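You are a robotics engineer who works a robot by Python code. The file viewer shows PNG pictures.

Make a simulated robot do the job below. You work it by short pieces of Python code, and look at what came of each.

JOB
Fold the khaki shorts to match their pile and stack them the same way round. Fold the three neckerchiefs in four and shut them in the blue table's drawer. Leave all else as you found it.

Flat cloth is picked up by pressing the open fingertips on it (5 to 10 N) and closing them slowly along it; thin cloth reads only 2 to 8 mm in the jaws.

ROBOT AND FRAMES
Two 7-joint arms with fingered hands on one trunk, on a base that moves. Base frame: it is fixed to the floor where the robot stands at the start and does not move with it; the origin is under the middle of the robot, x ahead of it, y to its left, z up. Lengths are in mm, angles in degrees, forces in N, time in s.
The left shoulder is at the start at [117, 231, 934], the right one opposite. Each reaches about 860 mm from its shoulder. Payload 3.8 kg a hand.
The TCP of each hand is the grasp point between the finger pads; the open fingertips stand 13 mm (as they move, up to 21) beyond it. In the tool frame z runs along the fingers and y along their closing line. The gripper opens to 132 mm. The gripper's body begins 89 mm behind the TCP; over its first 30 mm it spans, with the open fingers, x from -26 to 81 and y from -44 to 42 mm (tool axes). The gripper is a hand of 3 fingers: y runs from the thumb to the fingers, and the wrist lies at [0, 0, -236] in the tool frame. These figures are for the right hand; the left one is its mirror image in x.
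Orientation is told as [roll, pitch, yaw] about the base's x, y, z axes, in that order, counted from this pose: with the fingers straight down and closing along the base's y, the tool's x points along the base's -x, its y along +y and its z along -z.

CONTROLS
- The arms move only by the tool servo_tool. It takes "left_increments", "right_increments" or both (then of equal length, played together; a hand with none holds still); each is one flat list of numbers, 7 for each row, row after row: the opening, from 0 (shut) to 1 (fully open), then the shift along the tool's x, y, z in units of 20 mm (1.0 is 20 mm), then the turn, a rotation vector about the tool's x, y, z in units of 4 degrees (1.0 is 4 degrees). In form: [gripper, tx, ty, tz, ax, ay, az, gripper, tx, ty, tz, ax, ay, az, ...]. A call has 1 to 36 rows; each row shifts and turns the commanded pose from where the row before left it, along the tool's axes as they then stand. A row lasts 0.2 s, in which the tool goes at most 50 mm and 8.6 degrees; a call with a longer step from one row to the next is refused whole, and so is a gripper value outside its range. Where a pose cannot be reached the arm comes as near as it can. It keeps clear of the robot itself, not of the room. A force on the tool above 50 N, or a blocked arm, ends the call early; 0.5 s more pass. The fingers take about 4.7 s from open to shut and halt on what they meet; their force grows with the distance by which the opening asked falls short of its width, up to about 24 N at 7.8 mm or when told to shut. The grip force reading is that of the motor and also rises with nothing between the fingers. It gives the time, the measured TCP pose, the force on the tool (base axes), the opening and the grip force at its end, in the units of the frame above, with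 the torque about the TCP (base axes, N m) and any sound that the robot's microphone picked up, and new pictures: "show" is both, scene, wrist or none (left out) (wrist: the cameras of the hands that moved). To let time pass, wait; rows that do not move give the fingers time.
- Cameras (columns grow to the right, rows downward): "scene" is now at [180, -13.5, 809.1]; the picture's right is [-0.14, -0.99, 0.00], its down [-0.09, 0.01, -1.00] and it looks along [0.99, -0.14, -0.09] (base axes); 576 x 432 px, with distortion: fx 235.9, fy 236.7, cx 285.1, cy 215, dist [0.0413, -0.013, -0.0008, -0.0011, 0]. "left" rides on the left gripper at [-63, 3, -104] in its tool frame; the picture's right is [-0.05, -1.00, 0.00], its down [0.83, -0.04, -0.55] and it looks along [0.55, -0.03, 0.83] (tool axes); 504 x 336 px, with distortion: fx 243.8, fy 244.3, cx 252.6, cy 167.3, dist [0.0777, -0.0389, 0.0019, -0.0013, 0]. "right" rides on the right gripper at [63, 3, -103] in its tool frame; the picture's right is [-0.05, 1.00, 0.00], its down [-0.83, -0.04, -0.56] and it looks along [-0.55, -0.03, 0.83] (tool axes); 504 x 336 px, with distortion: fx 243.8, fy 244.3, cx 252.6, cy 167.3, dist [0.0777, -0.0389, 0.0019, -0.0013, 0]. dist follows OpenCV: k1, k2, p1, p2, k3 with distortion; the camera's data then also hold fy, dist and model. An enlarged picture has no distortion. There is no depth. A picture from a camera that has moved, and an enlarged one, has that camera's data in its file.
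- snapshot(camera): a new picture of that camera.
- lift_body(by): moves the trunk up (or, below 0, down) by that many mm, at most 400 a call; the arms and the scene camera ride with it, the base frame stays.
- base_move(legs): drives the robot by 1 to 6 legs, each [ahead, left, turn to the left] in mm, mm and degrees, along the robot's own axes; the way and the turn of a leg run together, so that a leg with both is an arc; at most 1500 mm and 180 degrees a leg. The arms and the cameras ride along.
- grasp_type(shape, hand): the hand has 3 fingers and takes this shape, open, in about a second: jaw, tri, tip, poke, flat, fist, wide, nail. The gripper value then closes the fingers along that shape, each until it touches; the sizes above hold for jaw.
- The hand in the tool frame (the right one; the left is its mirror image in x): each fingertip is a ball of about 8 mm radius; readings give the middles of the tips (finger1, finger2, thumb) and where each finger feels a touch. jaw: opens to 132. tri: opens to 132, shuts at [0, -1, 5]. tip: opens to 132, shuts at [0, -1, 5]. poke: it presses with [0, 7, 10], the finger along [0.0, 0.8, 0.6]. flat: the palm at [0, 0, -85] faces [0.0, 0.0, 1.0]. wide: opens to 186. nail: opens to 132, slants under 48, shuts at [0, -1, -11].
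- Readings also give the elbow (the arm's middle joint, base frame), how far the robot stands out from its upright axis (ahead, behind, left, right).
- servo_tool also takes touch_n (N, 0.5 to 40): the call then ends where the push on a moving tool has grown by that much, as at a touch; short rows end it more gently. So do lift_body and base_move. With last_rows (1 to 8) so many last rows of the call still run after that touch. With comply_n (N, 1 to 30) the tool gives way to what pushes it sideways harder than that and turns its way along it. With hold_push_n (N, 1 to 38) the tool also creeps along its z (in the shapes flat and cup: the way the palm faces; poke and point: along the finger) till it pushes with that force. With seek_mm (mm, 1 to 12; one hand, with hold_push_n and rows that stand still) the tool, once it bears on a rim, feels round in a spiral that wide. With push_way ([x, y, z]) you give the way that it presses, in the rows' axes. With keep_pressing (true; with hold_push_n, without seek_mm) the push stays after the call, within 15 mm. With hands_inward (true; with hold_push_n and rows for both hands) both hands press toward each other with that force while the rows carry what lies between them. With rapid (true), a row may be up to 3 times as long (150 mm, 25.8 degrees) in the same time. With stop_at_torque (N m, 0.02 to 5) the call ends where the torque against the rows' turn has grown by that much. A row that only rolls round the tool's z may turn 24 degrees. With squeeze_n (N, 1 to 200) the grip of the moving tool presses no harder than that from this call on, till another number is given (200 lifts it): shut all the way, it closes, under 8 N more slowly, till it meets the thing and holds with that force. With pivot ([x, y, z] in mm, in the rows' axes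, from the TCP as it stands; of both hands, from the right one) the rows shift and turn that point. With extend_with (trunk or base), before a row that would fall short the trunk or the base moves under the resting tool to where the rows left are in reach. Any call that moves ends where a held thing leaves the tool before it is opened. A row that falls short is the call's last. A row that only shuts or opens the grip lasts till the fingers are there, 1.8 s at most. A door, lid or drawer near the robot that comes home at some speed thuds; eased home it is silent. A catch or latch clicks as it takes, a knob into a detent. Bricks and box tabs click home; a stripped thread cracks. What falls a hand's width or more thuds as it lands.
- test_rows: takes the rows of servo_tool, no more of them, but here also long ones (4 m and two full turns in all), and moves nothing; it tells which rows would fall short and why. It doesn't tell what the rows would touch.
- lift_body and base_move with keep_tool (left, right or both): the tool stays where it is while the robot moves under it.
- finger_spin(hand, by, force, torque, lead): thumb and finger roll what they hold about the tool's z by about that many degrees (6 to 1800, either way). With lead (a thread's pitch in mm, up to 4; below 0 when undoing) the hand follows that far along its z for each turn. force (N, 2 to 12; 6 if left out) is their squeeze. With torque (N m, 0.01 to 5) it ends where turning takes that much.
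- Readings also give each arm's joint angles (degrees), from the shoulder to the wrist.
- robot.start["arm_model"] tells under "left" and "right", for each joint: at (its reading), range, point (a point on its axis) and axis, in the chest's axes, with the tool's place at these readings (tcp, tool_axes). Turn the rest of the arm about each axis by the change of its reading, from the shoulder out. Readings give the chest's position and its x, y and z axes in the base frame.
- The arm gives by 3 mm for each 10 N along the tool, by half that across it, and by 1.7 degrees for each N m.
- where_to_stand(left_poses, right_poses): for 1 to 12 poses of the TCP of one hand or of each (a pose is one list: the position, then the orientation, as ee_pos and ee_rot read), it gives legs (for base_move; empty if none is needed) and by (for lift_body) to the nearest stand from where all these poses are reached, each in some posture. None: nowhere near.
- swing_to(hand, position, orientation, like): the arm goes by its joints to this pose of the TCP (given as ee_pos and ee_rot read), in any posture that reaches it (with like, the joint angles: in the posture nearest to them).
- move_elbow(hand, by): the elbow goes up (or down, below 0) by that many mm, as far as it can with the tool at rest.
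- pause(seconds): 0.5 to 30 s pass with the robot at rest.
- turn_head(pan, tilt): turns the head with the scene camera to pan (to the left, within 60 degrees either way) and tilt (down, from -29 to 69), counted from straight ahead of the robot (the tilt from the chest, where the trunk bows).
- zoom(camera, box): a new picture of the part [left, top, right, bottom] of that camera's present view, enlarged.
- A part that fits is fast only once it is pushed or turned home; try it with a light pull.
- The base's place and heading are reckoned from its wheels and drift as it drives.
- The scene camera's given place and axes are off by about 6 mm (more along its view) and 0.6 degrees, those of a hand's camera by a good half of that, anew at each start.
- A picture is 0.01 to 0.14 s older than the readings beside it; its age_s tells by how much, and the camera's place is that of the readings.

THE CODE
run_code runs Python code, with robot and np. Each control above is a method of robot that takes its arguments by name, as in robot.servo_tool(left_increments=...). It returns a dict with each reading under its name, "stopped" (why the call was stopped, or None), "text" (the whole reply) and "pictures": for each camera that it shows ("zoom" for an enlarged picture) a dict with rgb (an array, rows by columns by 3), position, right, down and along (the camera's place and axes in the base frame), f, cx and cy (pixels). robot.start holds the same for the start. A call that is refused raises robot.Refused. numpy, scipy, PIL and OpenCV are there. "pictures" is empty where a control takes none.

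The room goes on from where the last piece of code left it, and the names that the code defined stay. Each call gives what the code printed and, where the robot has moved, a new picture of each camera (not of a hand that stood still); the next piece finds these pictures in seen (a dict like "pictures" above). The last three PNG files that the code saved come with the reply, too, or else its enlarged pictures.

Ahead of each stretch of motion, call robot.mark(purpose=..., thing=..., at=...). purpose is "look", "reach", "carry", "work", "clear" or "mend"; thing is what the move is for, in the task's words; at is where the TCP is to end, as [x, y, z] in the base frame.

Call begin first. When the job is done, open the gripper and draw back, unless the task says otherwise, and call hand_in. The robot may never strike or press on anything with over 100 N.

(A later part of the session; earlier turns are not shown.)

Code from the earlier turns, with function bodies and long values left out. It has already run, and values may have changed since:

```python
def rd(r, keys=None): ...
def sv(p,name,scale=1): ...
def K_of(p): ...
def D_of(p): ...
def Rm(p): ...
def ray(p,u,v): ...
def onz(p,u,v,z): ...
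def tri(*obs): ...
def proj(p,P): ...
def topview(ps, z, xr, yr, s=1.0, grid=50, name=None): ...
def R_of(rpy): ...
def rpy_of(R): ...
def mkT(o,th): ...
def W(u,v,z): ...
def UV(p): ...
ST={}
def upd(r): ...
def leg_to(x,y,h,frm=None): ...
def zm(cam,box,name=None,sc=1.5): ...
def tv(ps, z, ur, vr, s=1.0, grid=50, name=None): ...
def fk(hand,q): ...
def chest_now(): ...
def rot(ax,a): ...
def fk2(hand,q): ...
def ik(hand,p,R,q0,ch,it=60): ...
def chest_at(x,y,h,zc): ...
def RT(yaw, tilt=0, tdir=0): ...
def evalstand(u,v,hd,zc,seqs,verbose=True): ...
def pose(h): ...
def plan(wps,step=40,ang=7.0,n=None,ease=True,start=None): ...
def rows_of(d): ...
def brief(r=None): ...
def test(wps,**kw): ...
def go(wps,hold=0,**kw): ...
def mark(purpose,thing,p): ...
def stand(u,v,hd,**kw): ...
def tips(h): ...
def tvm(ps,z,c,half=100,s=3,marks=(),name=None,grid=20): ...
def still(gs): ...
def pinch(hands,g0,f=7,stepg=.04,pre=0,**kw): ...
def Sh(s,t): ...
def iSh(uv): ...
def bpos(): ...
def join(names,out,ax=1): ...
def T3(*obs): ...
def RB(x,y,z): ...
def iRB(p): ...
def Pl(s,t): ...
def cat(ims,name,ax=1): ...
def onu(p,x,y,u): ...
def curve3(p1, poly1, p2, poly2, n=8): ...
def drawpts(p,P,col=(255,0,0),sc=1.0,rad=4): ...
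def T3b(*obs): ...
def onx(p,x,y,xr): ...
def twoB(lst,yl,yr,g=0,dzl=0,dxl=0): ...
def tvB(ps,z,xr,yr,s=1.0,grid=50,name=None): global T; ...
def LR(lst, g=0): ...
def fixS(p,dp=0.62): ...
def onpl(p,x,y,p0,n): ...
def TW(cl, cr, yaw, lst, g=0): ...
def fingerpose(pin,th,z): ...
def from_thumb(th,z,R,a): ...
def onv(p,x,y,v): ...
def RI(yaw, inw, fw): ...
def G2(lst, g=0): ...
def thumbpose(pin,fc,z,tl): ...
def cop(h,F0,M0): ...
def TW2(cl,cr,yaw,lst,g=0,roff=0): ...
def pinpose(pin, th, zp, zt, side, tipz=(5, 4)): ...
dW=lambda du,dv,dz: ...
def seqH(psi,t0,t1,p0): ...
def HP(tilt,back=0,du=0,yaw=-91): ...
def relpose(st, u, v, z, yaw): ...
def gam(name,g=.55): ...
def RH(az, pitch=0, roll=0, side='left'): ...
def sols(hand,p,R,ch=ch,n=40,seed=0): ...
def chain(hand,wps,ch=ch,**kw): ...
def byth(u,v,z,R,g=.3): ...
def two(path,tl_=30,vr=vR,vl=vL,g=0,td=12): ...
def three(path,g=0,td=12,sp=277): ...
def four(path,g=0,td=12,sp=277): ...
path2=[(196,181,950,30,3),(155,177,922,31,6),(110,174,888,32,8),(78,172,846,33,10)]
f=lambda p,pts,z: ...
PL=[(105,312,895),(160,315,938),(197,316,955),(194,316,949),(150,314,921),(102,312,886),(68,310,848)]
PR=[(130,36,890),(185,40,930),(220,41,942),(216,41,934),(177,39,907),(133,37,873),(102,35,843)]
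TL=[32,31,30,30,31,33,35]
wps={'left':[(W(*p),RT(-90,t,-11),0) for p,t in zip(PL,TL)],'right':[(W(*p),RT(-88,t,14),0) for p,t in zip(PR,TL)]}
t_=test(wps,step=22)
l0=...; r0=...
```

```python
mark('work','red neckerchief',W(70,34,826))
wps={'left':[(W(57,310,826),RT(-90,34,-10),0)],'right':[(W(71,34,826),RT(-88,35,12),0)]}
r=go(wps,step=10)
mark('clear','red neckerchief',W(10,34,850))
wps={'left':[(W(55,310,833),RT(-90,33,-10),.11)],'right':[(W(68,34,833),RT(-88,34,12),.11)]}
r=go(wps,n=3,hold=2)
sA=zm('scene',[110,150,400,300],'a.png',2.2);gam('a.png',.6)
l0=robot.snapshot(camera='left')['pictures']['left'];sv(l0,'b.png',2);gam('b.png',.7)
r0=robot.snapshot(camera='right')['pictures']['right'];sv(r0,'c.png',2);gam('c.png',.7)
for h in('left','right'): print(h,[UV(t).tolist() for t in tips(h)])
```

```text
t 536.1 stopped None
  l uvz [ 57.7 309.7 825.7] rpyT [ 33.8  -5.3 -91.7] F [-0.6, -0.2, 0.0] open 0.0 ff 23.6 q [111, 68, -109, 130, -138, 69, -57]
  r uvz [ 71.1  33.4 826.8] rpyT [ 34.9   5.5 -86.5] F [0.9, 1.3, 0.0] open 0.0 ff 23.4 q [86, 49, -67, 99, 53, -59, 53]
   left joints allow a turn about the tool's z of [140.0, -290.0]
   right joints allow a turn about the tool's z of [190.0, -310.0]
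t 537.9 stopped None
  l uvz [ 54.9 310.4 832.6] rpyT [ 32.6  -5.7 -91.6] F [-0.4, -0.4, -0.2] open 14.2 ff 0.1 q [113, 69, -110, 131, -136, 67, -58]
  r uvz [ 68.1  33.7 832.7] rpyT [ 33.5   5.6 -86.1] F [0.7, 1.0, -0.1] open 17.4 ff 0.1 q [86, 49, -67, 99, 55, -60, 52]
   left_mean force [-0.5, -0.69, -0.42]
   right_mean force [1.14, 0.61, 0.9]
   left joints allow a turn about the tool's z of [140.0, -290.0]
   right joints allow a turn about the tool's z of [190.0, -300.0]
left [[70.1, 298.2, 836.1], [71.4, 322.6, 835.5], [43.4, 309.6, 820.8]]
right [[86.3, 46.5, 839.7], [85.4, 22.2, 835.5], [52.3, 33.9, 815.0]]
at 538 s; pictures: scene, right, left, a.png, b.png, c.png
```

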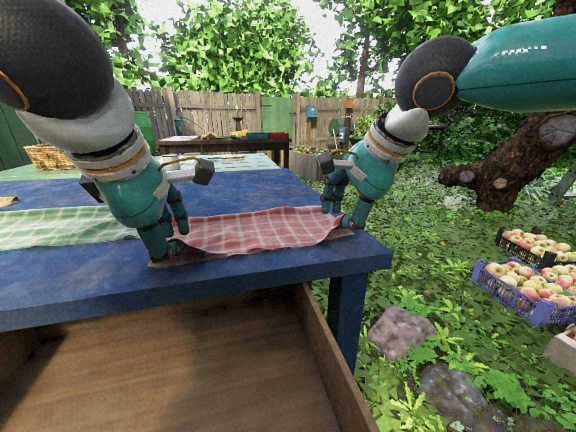

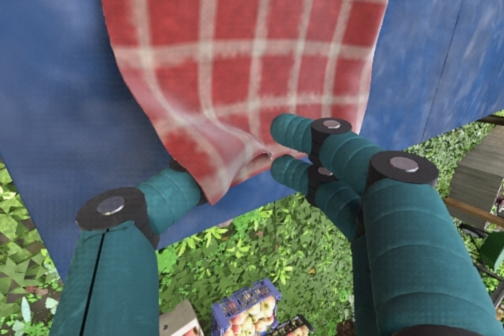

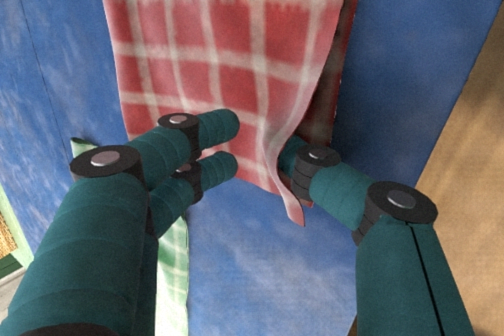

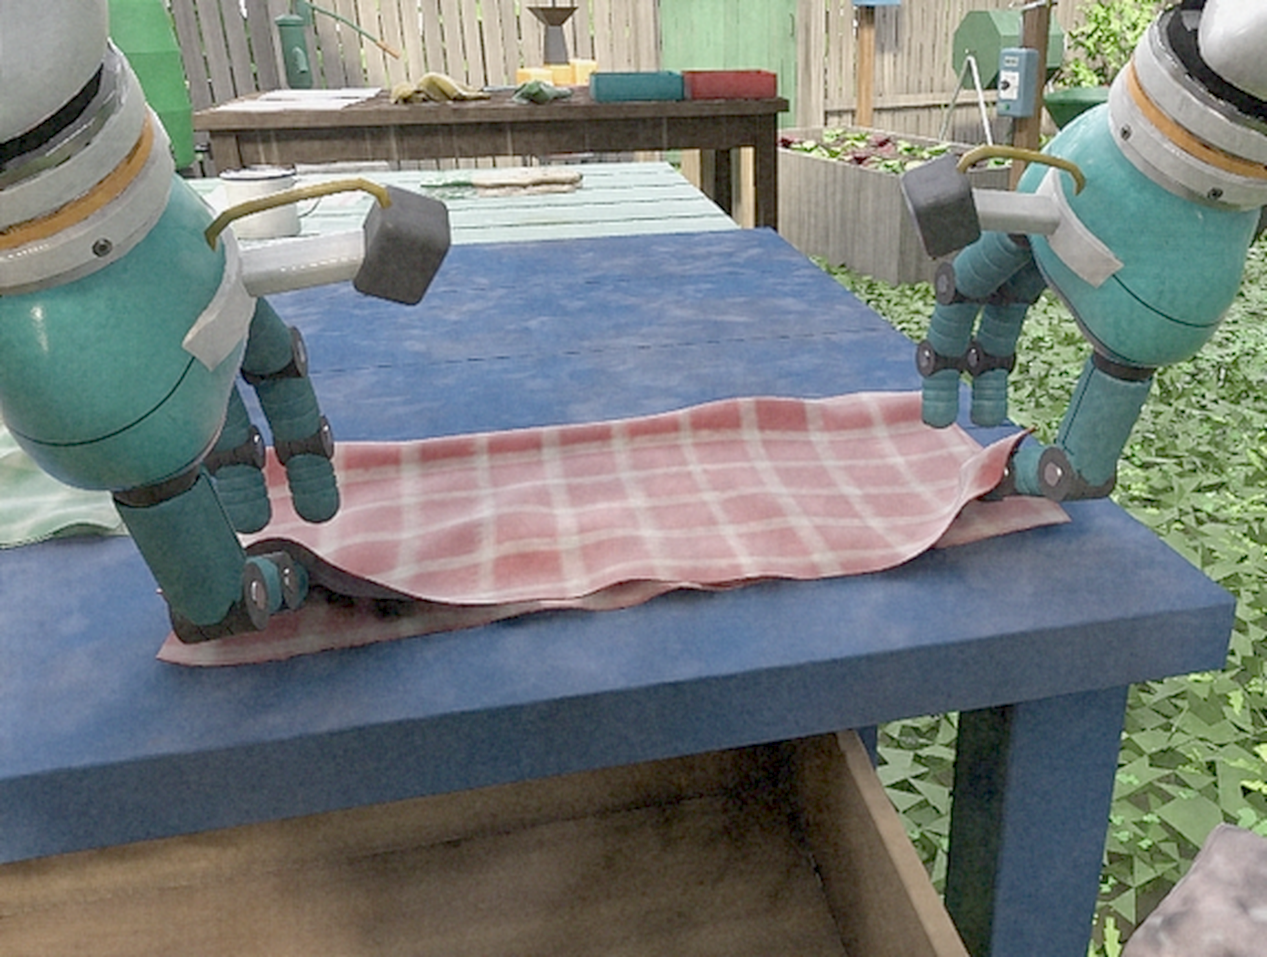

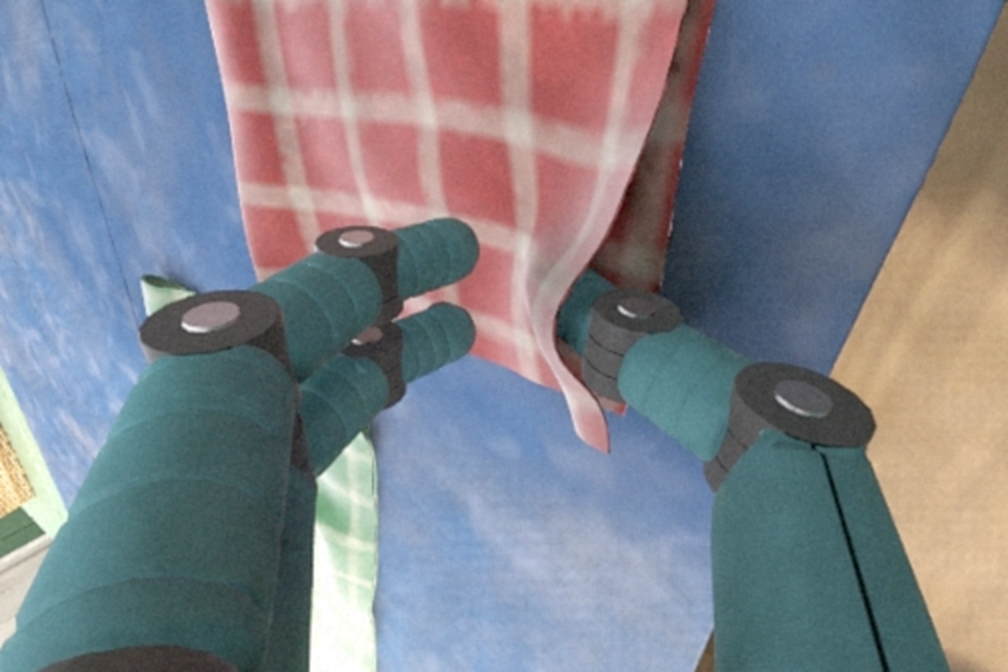

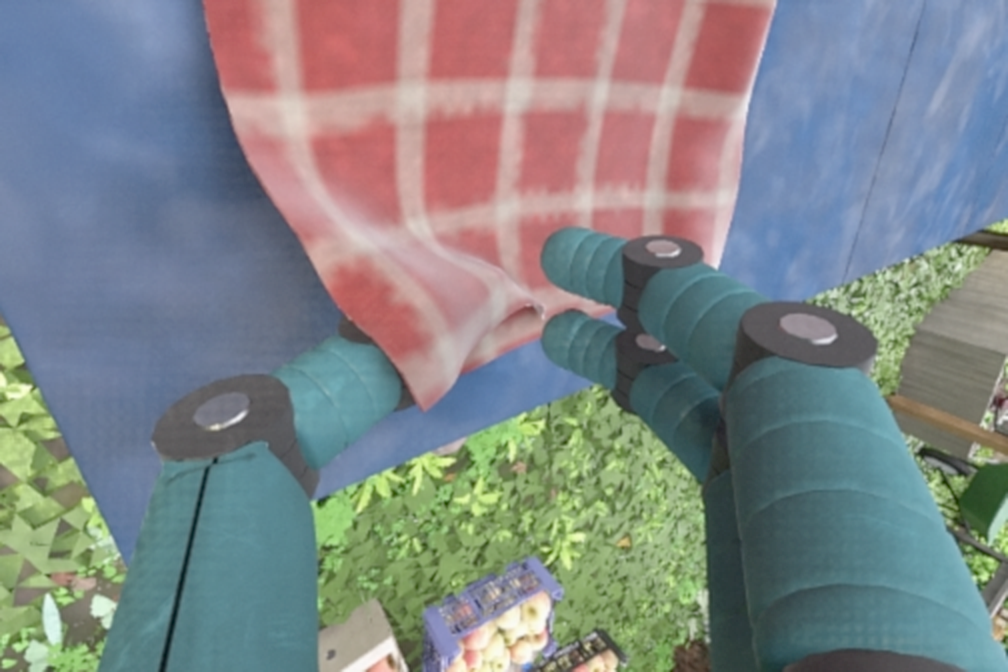

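```python
def out_path(uN,uF,v,tN,tF,zp=885,g=.4,ps=2):
    L=[(W(45,310,836),RT(-90,33,-10),.11),(W(8,311,838),RT(-90,28,-10),.11),(W(20,315,885),RT(-75,18,-10),.2),(W(120,270,915),RT(-35,5,0),g),(W(uF,v+3,zp),RT(ps,tF,0),g)]
    Rr=[(W(58,34,838),RT(-88,34,12),.13),(W(12,33,841),RT(-88,30,12),.13),(W(10,40,885),RT(-75,22,12),.2),(W(40,100,905),RT(-35,14,5),g),(W(uN,v,zp),RT(ps,tN,0),g)]
    return {'left':L,'right':Rr}
for uN,uF,tN,tF in [(74,169,10,0),(74,169,8,-2),(74,172,12,3),(74,165,14,2)]:
    w=out_path(uN,uF,175,tN,tF)
    for h in w: w[h].append((w[h][-1][0]-np.array([0,0,885-815]),w[h][-1][1],.4))
    print(uN,uF,tN,tF);test(w,step=30)
```

```text
74 169 10 0
20 rows: every row is in reach
left fingertips at the last pose, as now bent (base frame): [[921.0, -197.0, 809.0], [898.0, -190.0, 810.0], [903.0, -224.0, 811.0]]
right fingertips at the last pose, as now bent (base frame): [[808.0, -168.0, 807.0], [831.0, -174.0, 812.0], [812.0, -203.0, 811.0]]
74 169 8 -2
20 rows: every row is in reach
left fingertips at the last pose, as now bent (base frame): [[921.0, -197.0, 809.0], [898.0, -190.0, 811.0], [903.0, -224.0, 811.0]]
right fingertips at the last pose, as now bent (base frame): [[808.0, -168.0, 808.0], [831.0, -174.0, 811.0], [812.0, -203.0, 811.0]]
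74 172 12 3
20 rows: every row is in reach
left fingertips at the last pose, as now bent (base frame): [[924.0, -198.0, 810.0], [901.0, -191.0, 810.0], [906.0, -225.0, 811.0]]
right fingertips at the last pose, as now bent (base frame): [[808.0, -169.0, 807.0], [831.0, -174.0, 812.0], [812.0, -204.0, 811.0]]
74 165 14 2
20 rows: every row is in reach
left fingertips at the last pose, as now bent (base frame): [[918.0, -196.0, 809.0], [895.0, -189.0, 809.0], [899.0, -223.0, 811.0]]
right fingertips at the last pose, as now bent (base frame): [[808.0, -169.0, 807.0], [831.0, -174.0, 813.0], [812.0, -203.0, 811.0]]
at 538 s; pictures: scene
```

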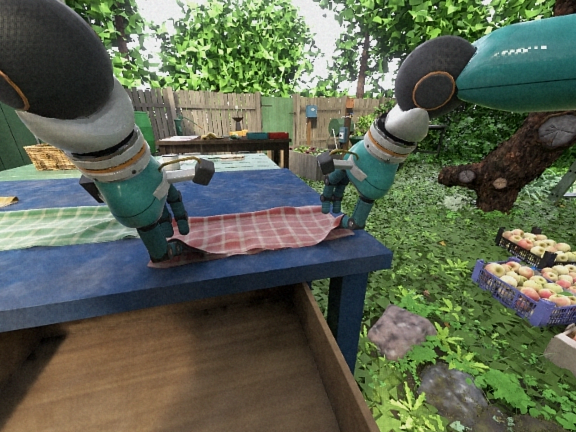

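```python
w=out_path(74,169,175,8,-2)
mark('clear','red neckerchief',w['right'][2][0])
r=go({h:x[:3] for h,x in w.items()},step=14)
sA=zm('scene',[110,160,400,300],'a.png',2.2);gam('a.png',.6)
l0=robot.snapshot(camera='left')['pictures']['left'];r0=robot.snapshot(camera='right')['pictures']['right']
sv(l0,'b.png',2);gam('b.png',.7);sv(r0,'c.png',2);gam('c.png',.7)
```

```text
t 540.4 stopped None
  l uvz [ 20.2 315.  886.1] rpyT [ 16.5  -7.3 -76.1] F [-0.4, -0.3, -0.6] open 25.6 ff 0.0 q [120, 74, -102, 129, -105, 68, -61]
  r uvz [ 10.3  40.8 884.9] rpyT [ 22.   -1.1 -75.6] F [0.6, 0.7, -0.4] open 25.3 ff 0.1 q [95, 53, -67, 106, 71, -75, 41]
   left joints allow a turn about the tool's z of [110.0, -230.0]
   right joints allow a turn about the tool's z of [160.0, -210.0]
at 540 s; pictures: scene, right, left, a.png, b.png, c.png
```

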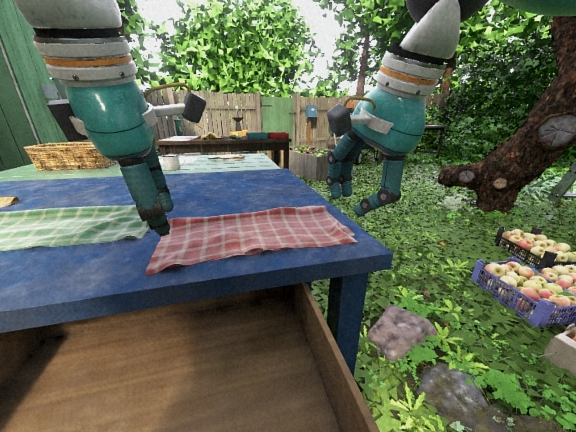

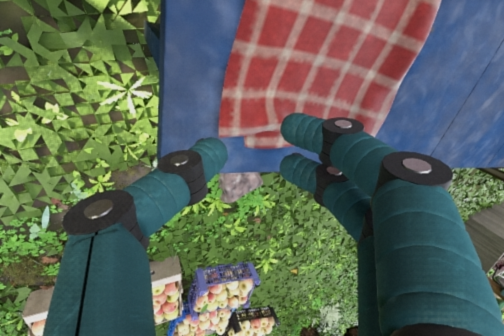

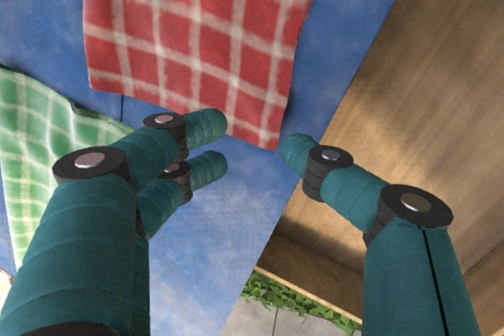

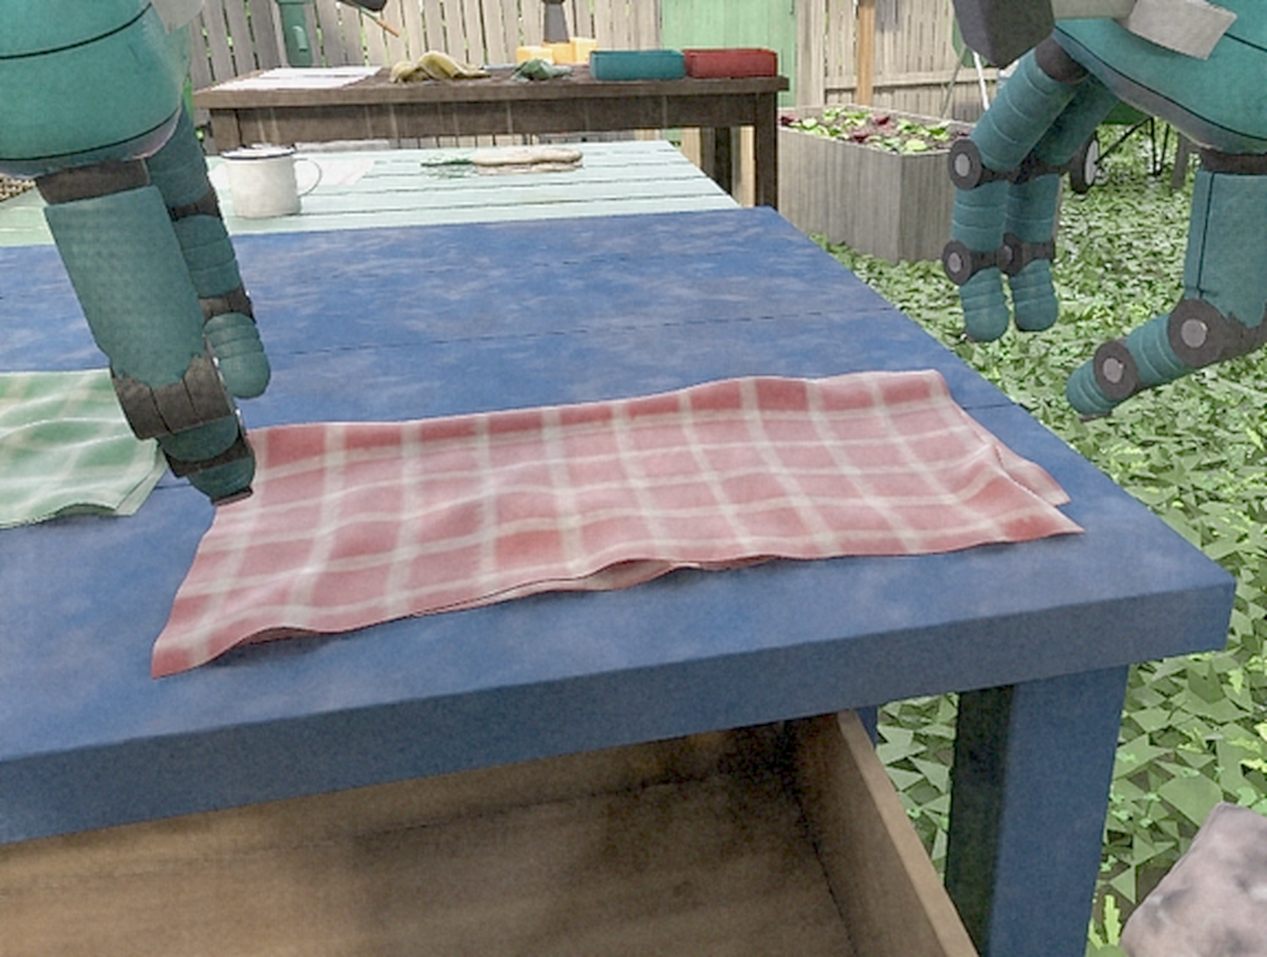

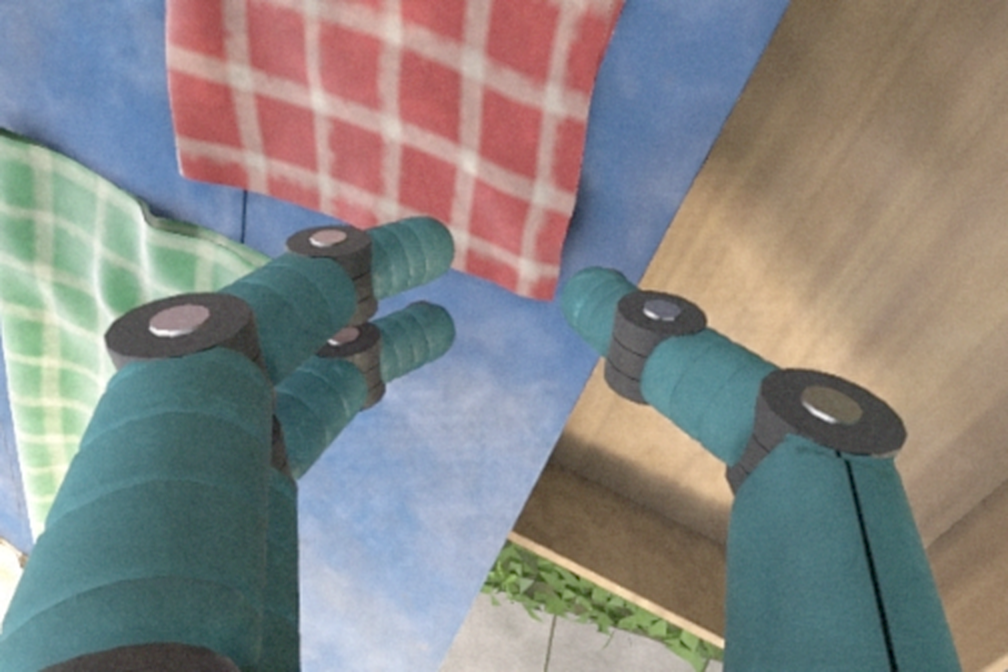

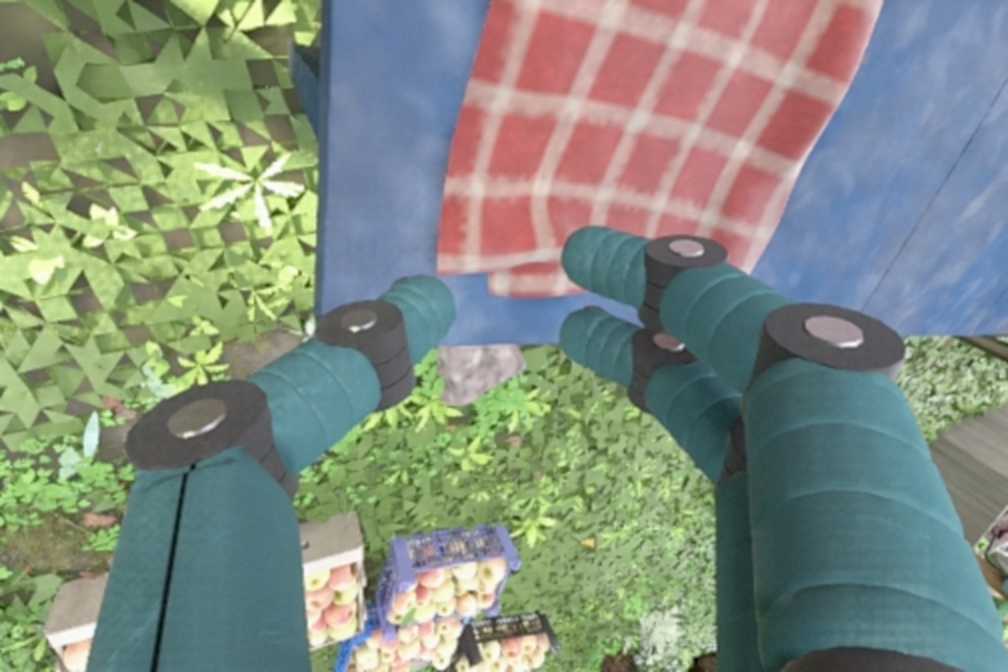

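```python
print('L top corner',f(l0,[(553,299)],808),'L crease end',f(l0,[(182,176)],810),'side',f(l0,[(245,190),(345,222),(470,272)],808))
print('R top corner',f(r0,[(439,274)],807),'lower corner',f(r0,[(491,293)],805),'crease',f(r0,[(752,272),(800,175),(880,10)],810),'side',f(r0,[(560,258),(570,295)],807))
S=fixS(sA,.4)
print('scene edge',[UV(onz(S,x/2.2,y/2.2,807))[:2].round(0).tolist() for x,y in [(153,677),(330,632),(480,606),(560,592),(640,582),(760,562),(900,556),(1082,530)]])
print('scene crease',[UV(onz(S,x/2.2,y/2.2,815))[:2].round(0).tolist() for x,y in [(255,430),(415,422),(550,407),(617,402),(745,377),(935,370)]])
print('scene 6th stripe',[UV(onz(S,x/2.2,y/2.2,z))[:2].round(0).tolist() for x,y,z in [(617,405,815),(628,460,809),(645,515,809),(655,555,810)]])
tv([l0,r0],808,(-20,240),(-30,400),s=2.5,grid=20,name='a.png')
```

```text
L top corner [[15.0, 339.0]] L crease end [[188.0, 356.0]] side [[158.0, 350.0], [110.0, 345.0], [51.0, 343.0]]
R top corner [[18.0, 17.0]] lower corner [[43.0, 8.0]] crease [[189.0, 22.0], [190.0, 73.0], [191.0, 139.0]] side [[72.0, 26.0], [82.0, 8.0]]
scene edge [[-1.0, 326.0], [10.0, 280.0], [13.0, 234.0], [15.0, 209.0], [14.0, 182.0], [16.0, 140.0], [8.0, 91.0], [8.0, 19.0]]
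scene crease [[172.0, 325.0], [163.0, 258.0], [166.0, 199.0], [164.0, 168.0], [182.0, 102.0], [167.0, 7.0]]
scene 6th stripe [[160.0, 169.0], [111.0, 172.0], [59.0, 173.0], [26.0, 175.0]]
at 540 s; pictures: a.png
```

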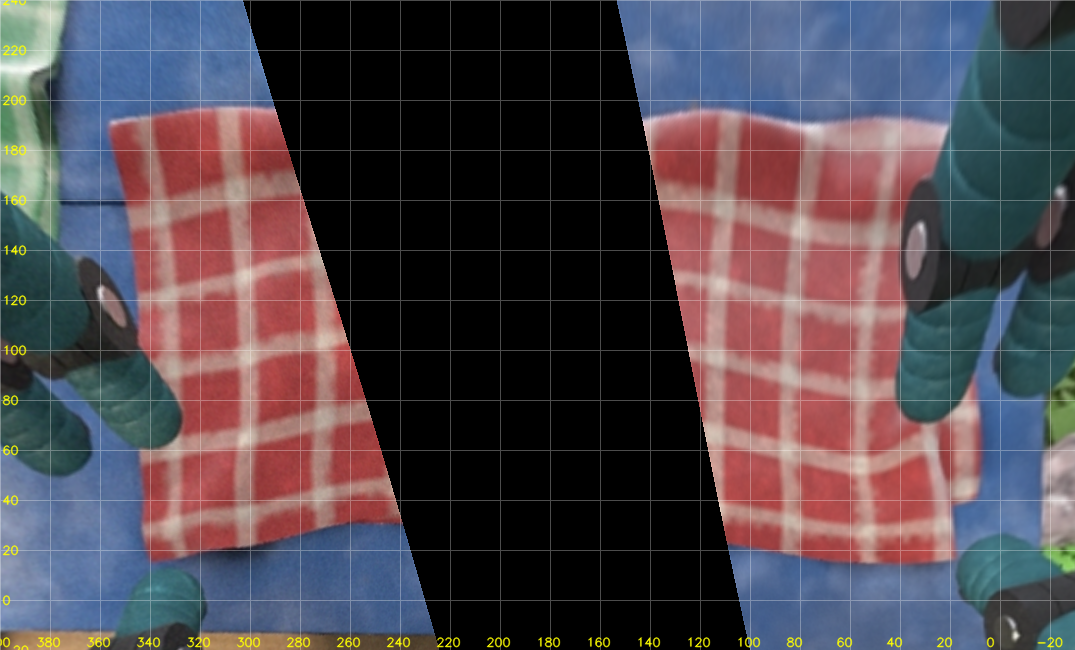

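```python
RN,RF=RT(2,8,2),RT(2,-2,2)
wps={'left':[(W(110,265,905),RT(-35,5,0),.4),(W(167,181,865),RF,.4)],'right':[(W(40,105,900),RT(-35,14,5),.4),(W(74,177.5,865),RN,.4)]}
mark('reach','red neckerchief',W(74,177.5,821))
t_=test(wps,step=35)
r=go(wps,step=35)
l0=robot.snapshot(camera='left')['pictures']['left'];r0=robot.snapshot(camera='right')['pictures']['right']
tvm([l0],809,(130,180),half=110,s=3.5,marks=[UV(t) for t in tips('left')],name='a.png')
tvm([r0],809,(110,180),half=110,s=3.5,marks=[UV(t) for t in tips('right')],name='b.png')
for h in('left','right'): print(h,[UV(t).tolist() for t in tips(h)])
```

```text
13 rows: every row is in reach
left fingertips at the last pose, as now bent (base frame): [[921.0, -187.0, 858.0], [898.0, -182.0, 860.0], [900.0, -227.0, 860.0]]
right fingertips at the last pose, as now bent (base frame): [[808.0, -161.0, 858.0], [831.0, -166.0, 861.0], [810.0, -205.0, 861.0]]
t 543.6 stopped None
  l uvz [166.3 180.1 865.1] rpyT [0.1 2.1 1.9] F [-0.5, -0.3, -0.4] open 51.8 ff 0.0 q [114, 36, -98, 49, -68, 79, -34]
  r uvz [ 72.8 177.8 865. ] rpyT [ 0.  -7.9  2.1] F [-0.2, 0.2, -0.5] open 52.5 ff 0.0 q [109, 20, -76, 66, 83, -82, -43]
   left joints allow a turn about the tool's z of [140.0, -210.0]
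   right joints allow a turn about the tool's z of [220.0, -130.0]
left [[176.9, 214.2, 858.3], [153.1, 213.3, 860.3], [167.7, 145.3, 860.7]]
right [[60.5, 211.8, 858.3], [83.9, 212.0, 860.5], [74.6, 141.3, 861.0]]
at 544 s; pictures: scene, right, left, a.png, b.png
```

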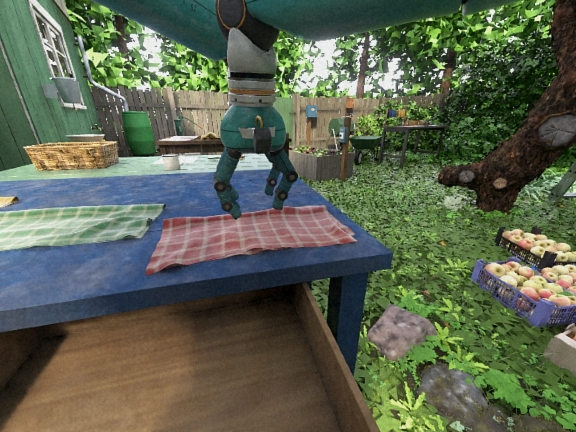

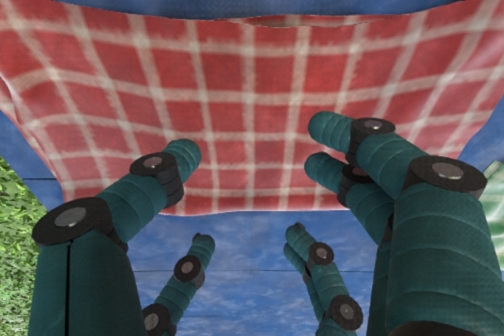

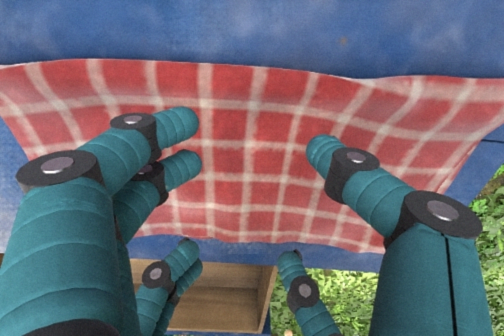

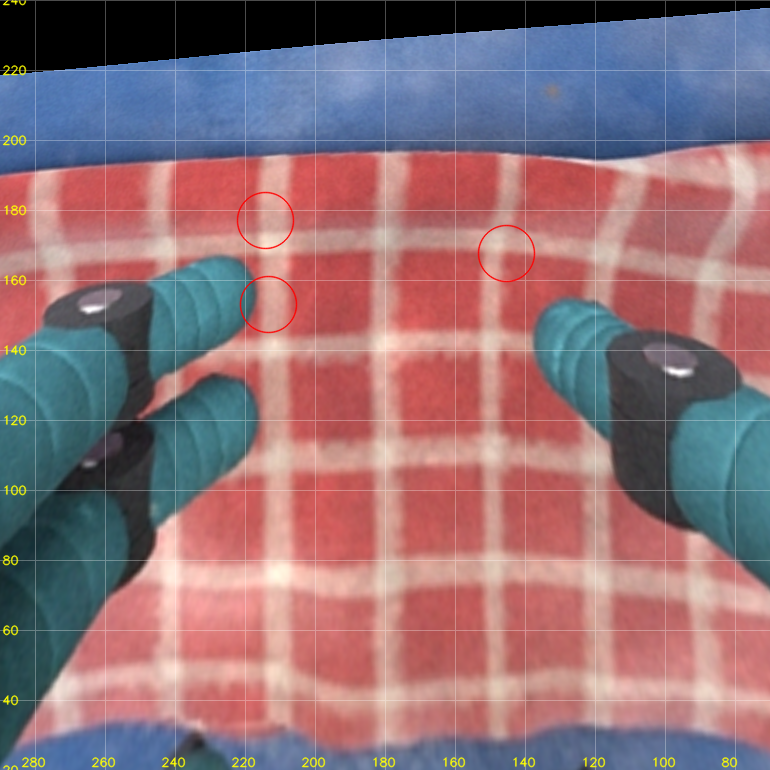

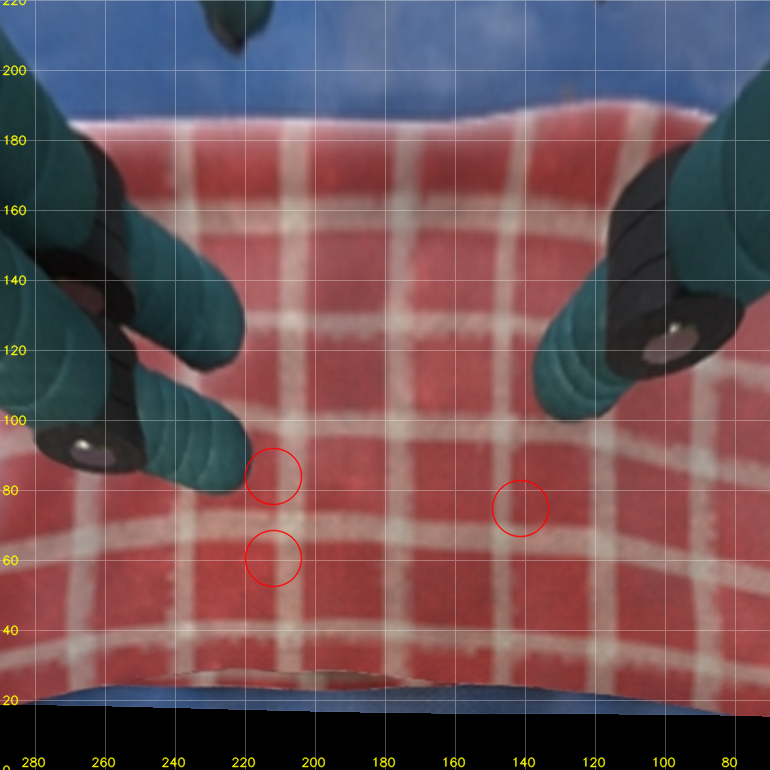

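```python
r=go({'left':[(W(165,181.5,823),RF,.4)],'right':[(W(68,179,823),RN,.4)]},step=18)
r=pinch(['left','right'],.4,f=7,pre=4)
print(ST['left_fingertips'],ST['right_fingertips'])
sA=zm('scene',[110,160,400,300],'a.png',2.2);gam('a.png',.6)
l0=robot.snapshot(camera='left')['pictures']['left'];r0=robot.snapshot(camera='right')['pictures']['right']
sv(l0,'b.png',2);gam('b.png',.7);sv(r0,'c.png',2);gam('c.png',.7)
```

```text
t 544.8 stopped None
  l uvz [164.6 181.5 822.5] rpyT [0.1 2.  1.9] F [-0.6, -0.7, -0.5] open 51.8 ff 0.1 q [110, 35, -98, 48, -70, 75, -34]
  r uvz [ 68.7 178.7 823.5] rpyT [-0.1 -7.9  2. ] F [0.1, -0.3, -0.3] open 52.5 ff 0.1 q [106, 18, -77, 66, 80, -79, -42]
   left joints allow a turn about the tool's z of [140.0, -210.0]
   right joints allow a turn about the tool's z of [220.0, -130.0]
t 546.9 stopped stopped in row 6 (left hand): the held thing left the tool; the commanded pose is now the measured one
  l uvz [165.2 180.7 817.6] rpyT [0.3 1.7 1.9] F [-0.3, -2.1, 4.7] open 43.5 ff 0.1 q [110, 34, -98, 48, -70, 75, -34]
  r uvz [ 70.9 178.7 817.3] rpyT [ 0.4 -8.   1.9] F [-0.2, -0.8, 4.2] open 41.1 ff 0.0 q [105, 18, -77, 64, 79, -78, -43]
   left_mean force [-0.48, -0.06, 3.95]
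   right_mean force [0.06, 0.63, 3.43]
   left joints allow a turn about the tool's z of [140.0, -210.0]
   right joints allow a turn about the tool's z of [220.0, -130.0]
   stopped in row 6 (left hand) the held thing left the tool; the commanded pose is now the measured one
[[-11.2, 30.3, 4.9], [12.2, 28.8, 5.2], [0.1, -30.9, 4.6]] [[12.5, 28.8, 5.5], [-11.5, 28.5, 5.4], [-0.1, -30.4, 4.3]]
at 547 s; pictures: scene, right, left, a.png, b.png, c.png
```

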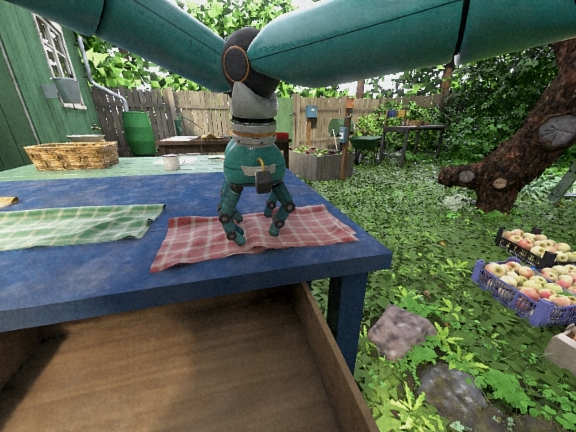

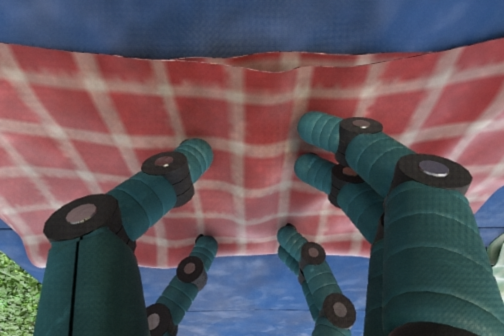

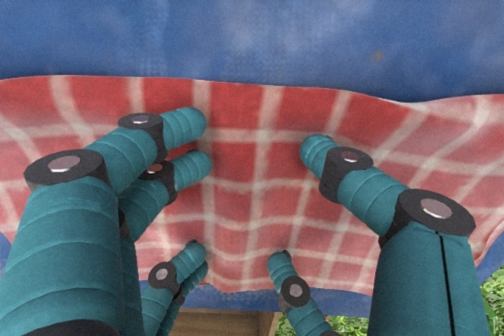

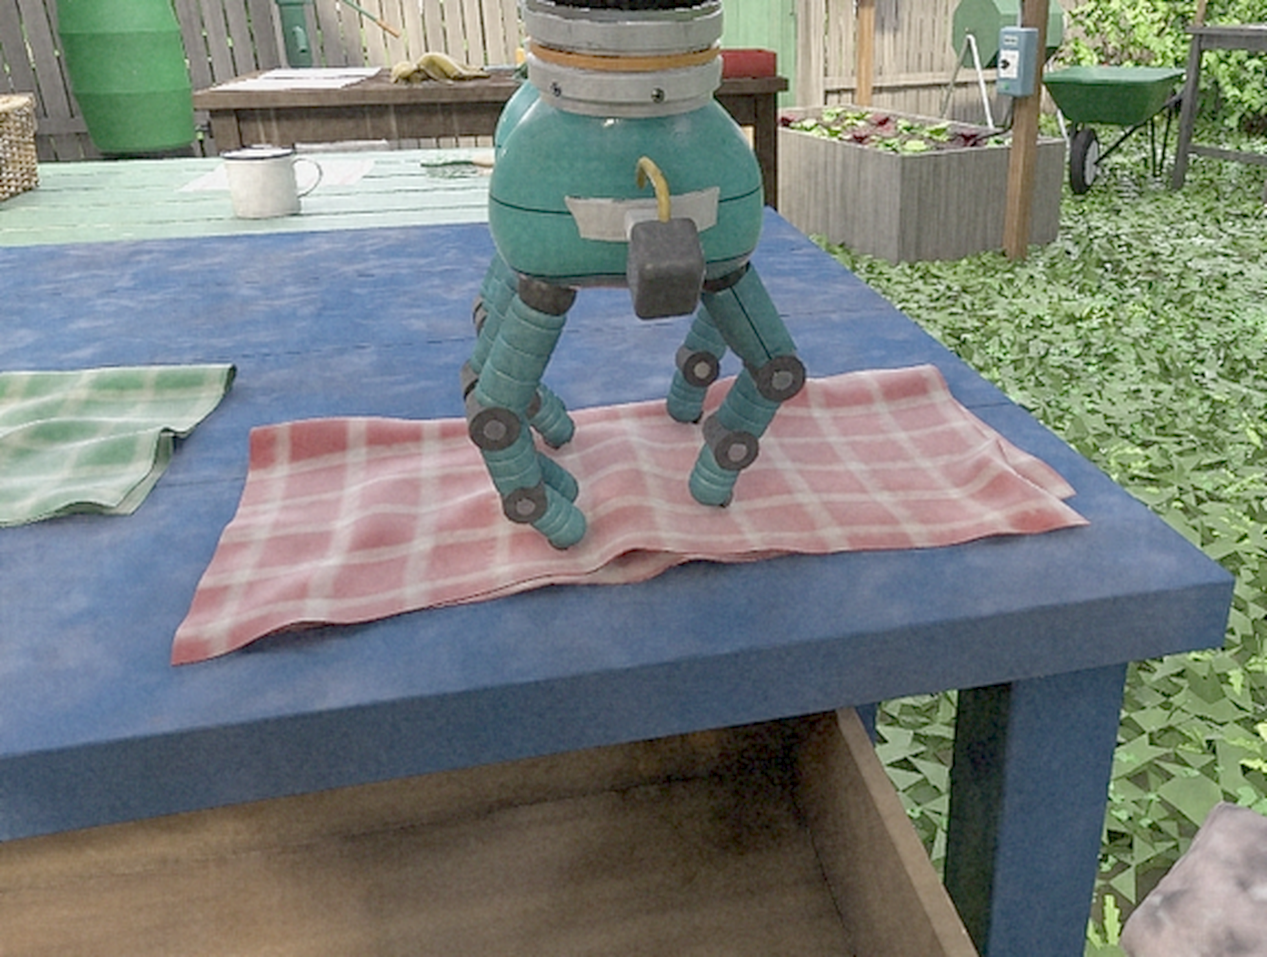

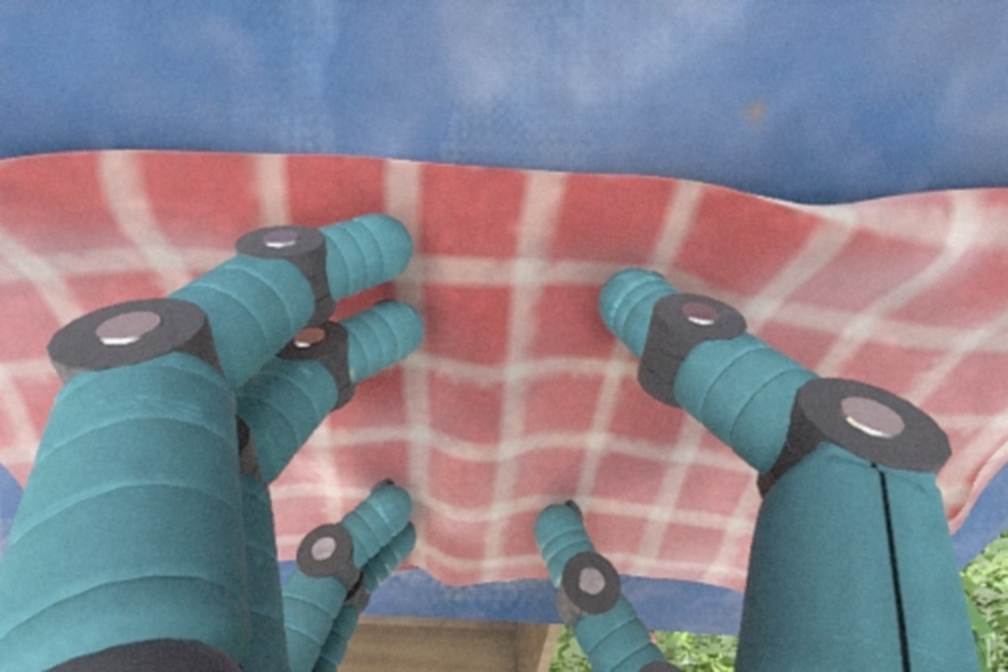

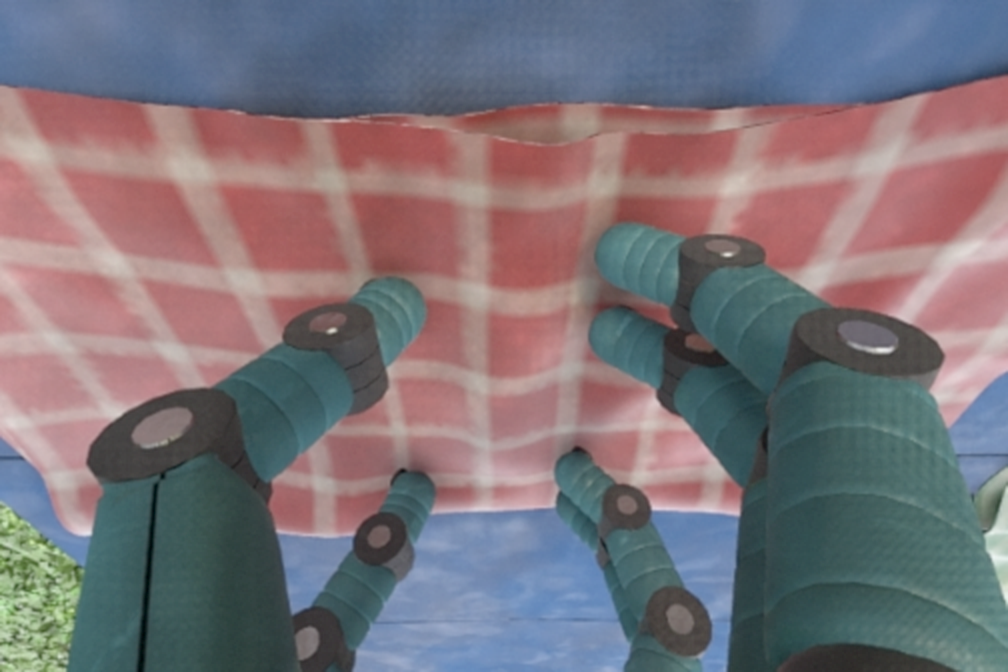

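```python
r=pinch(['left','right'],.32,f=7,pre=2)
print(ST['left_fingertips'],ST['right_fingertips'])
sA=zm('scene',[110,160,400,300],'a.png',2.2);gam('a.png',.6)
l0=robot.snapshot(camera='left')['pictures']['left'];r0=robot.snapshot(camera='right')['pictures']['right']
sv(l0,'b.png',2);gam('b.png',.7);sv(r0,'c.png',2);gam('c.png',.7)
```

```text
t 551.7 stopped None
  l uvz [165.2 181.5 815.4] rpyT [0.3 1.6 2. ] F [-1.0, 0.8, 7.7] open 10.9 ff 23.6 q [110, 34, -98, 47, -70, 75, -34]
  r uvz [ 71.3 180.3 813.6] rpyT [ 0.3 -8.1  1.9] F [1.7, 0.1, 7.2] open 9.6 ff 24.1 q [104, 18, -77, 64, 79, -78, -43]
   left_mean force [-0.6, -0.01, 6.57]
   right_mean force [0.41, 0.35, 6.05]
   left joints allow a turn about the tool's z of [140.0, -210.0]
   right joints allow a turn about the tool's z of [220.0, -130.0]
[[-12.1, 9.7, 2.6], [12.0, 9.5, 2.8], [-1.0, -5.4, 0.4]] [[12.1, 6.9, 2.5], [-12.5, 11.3, 3.8], [-0.4, -8.3, 1.8]]
at 552 s; pictures: scene, right, left, a.png, b.png, c.png
```

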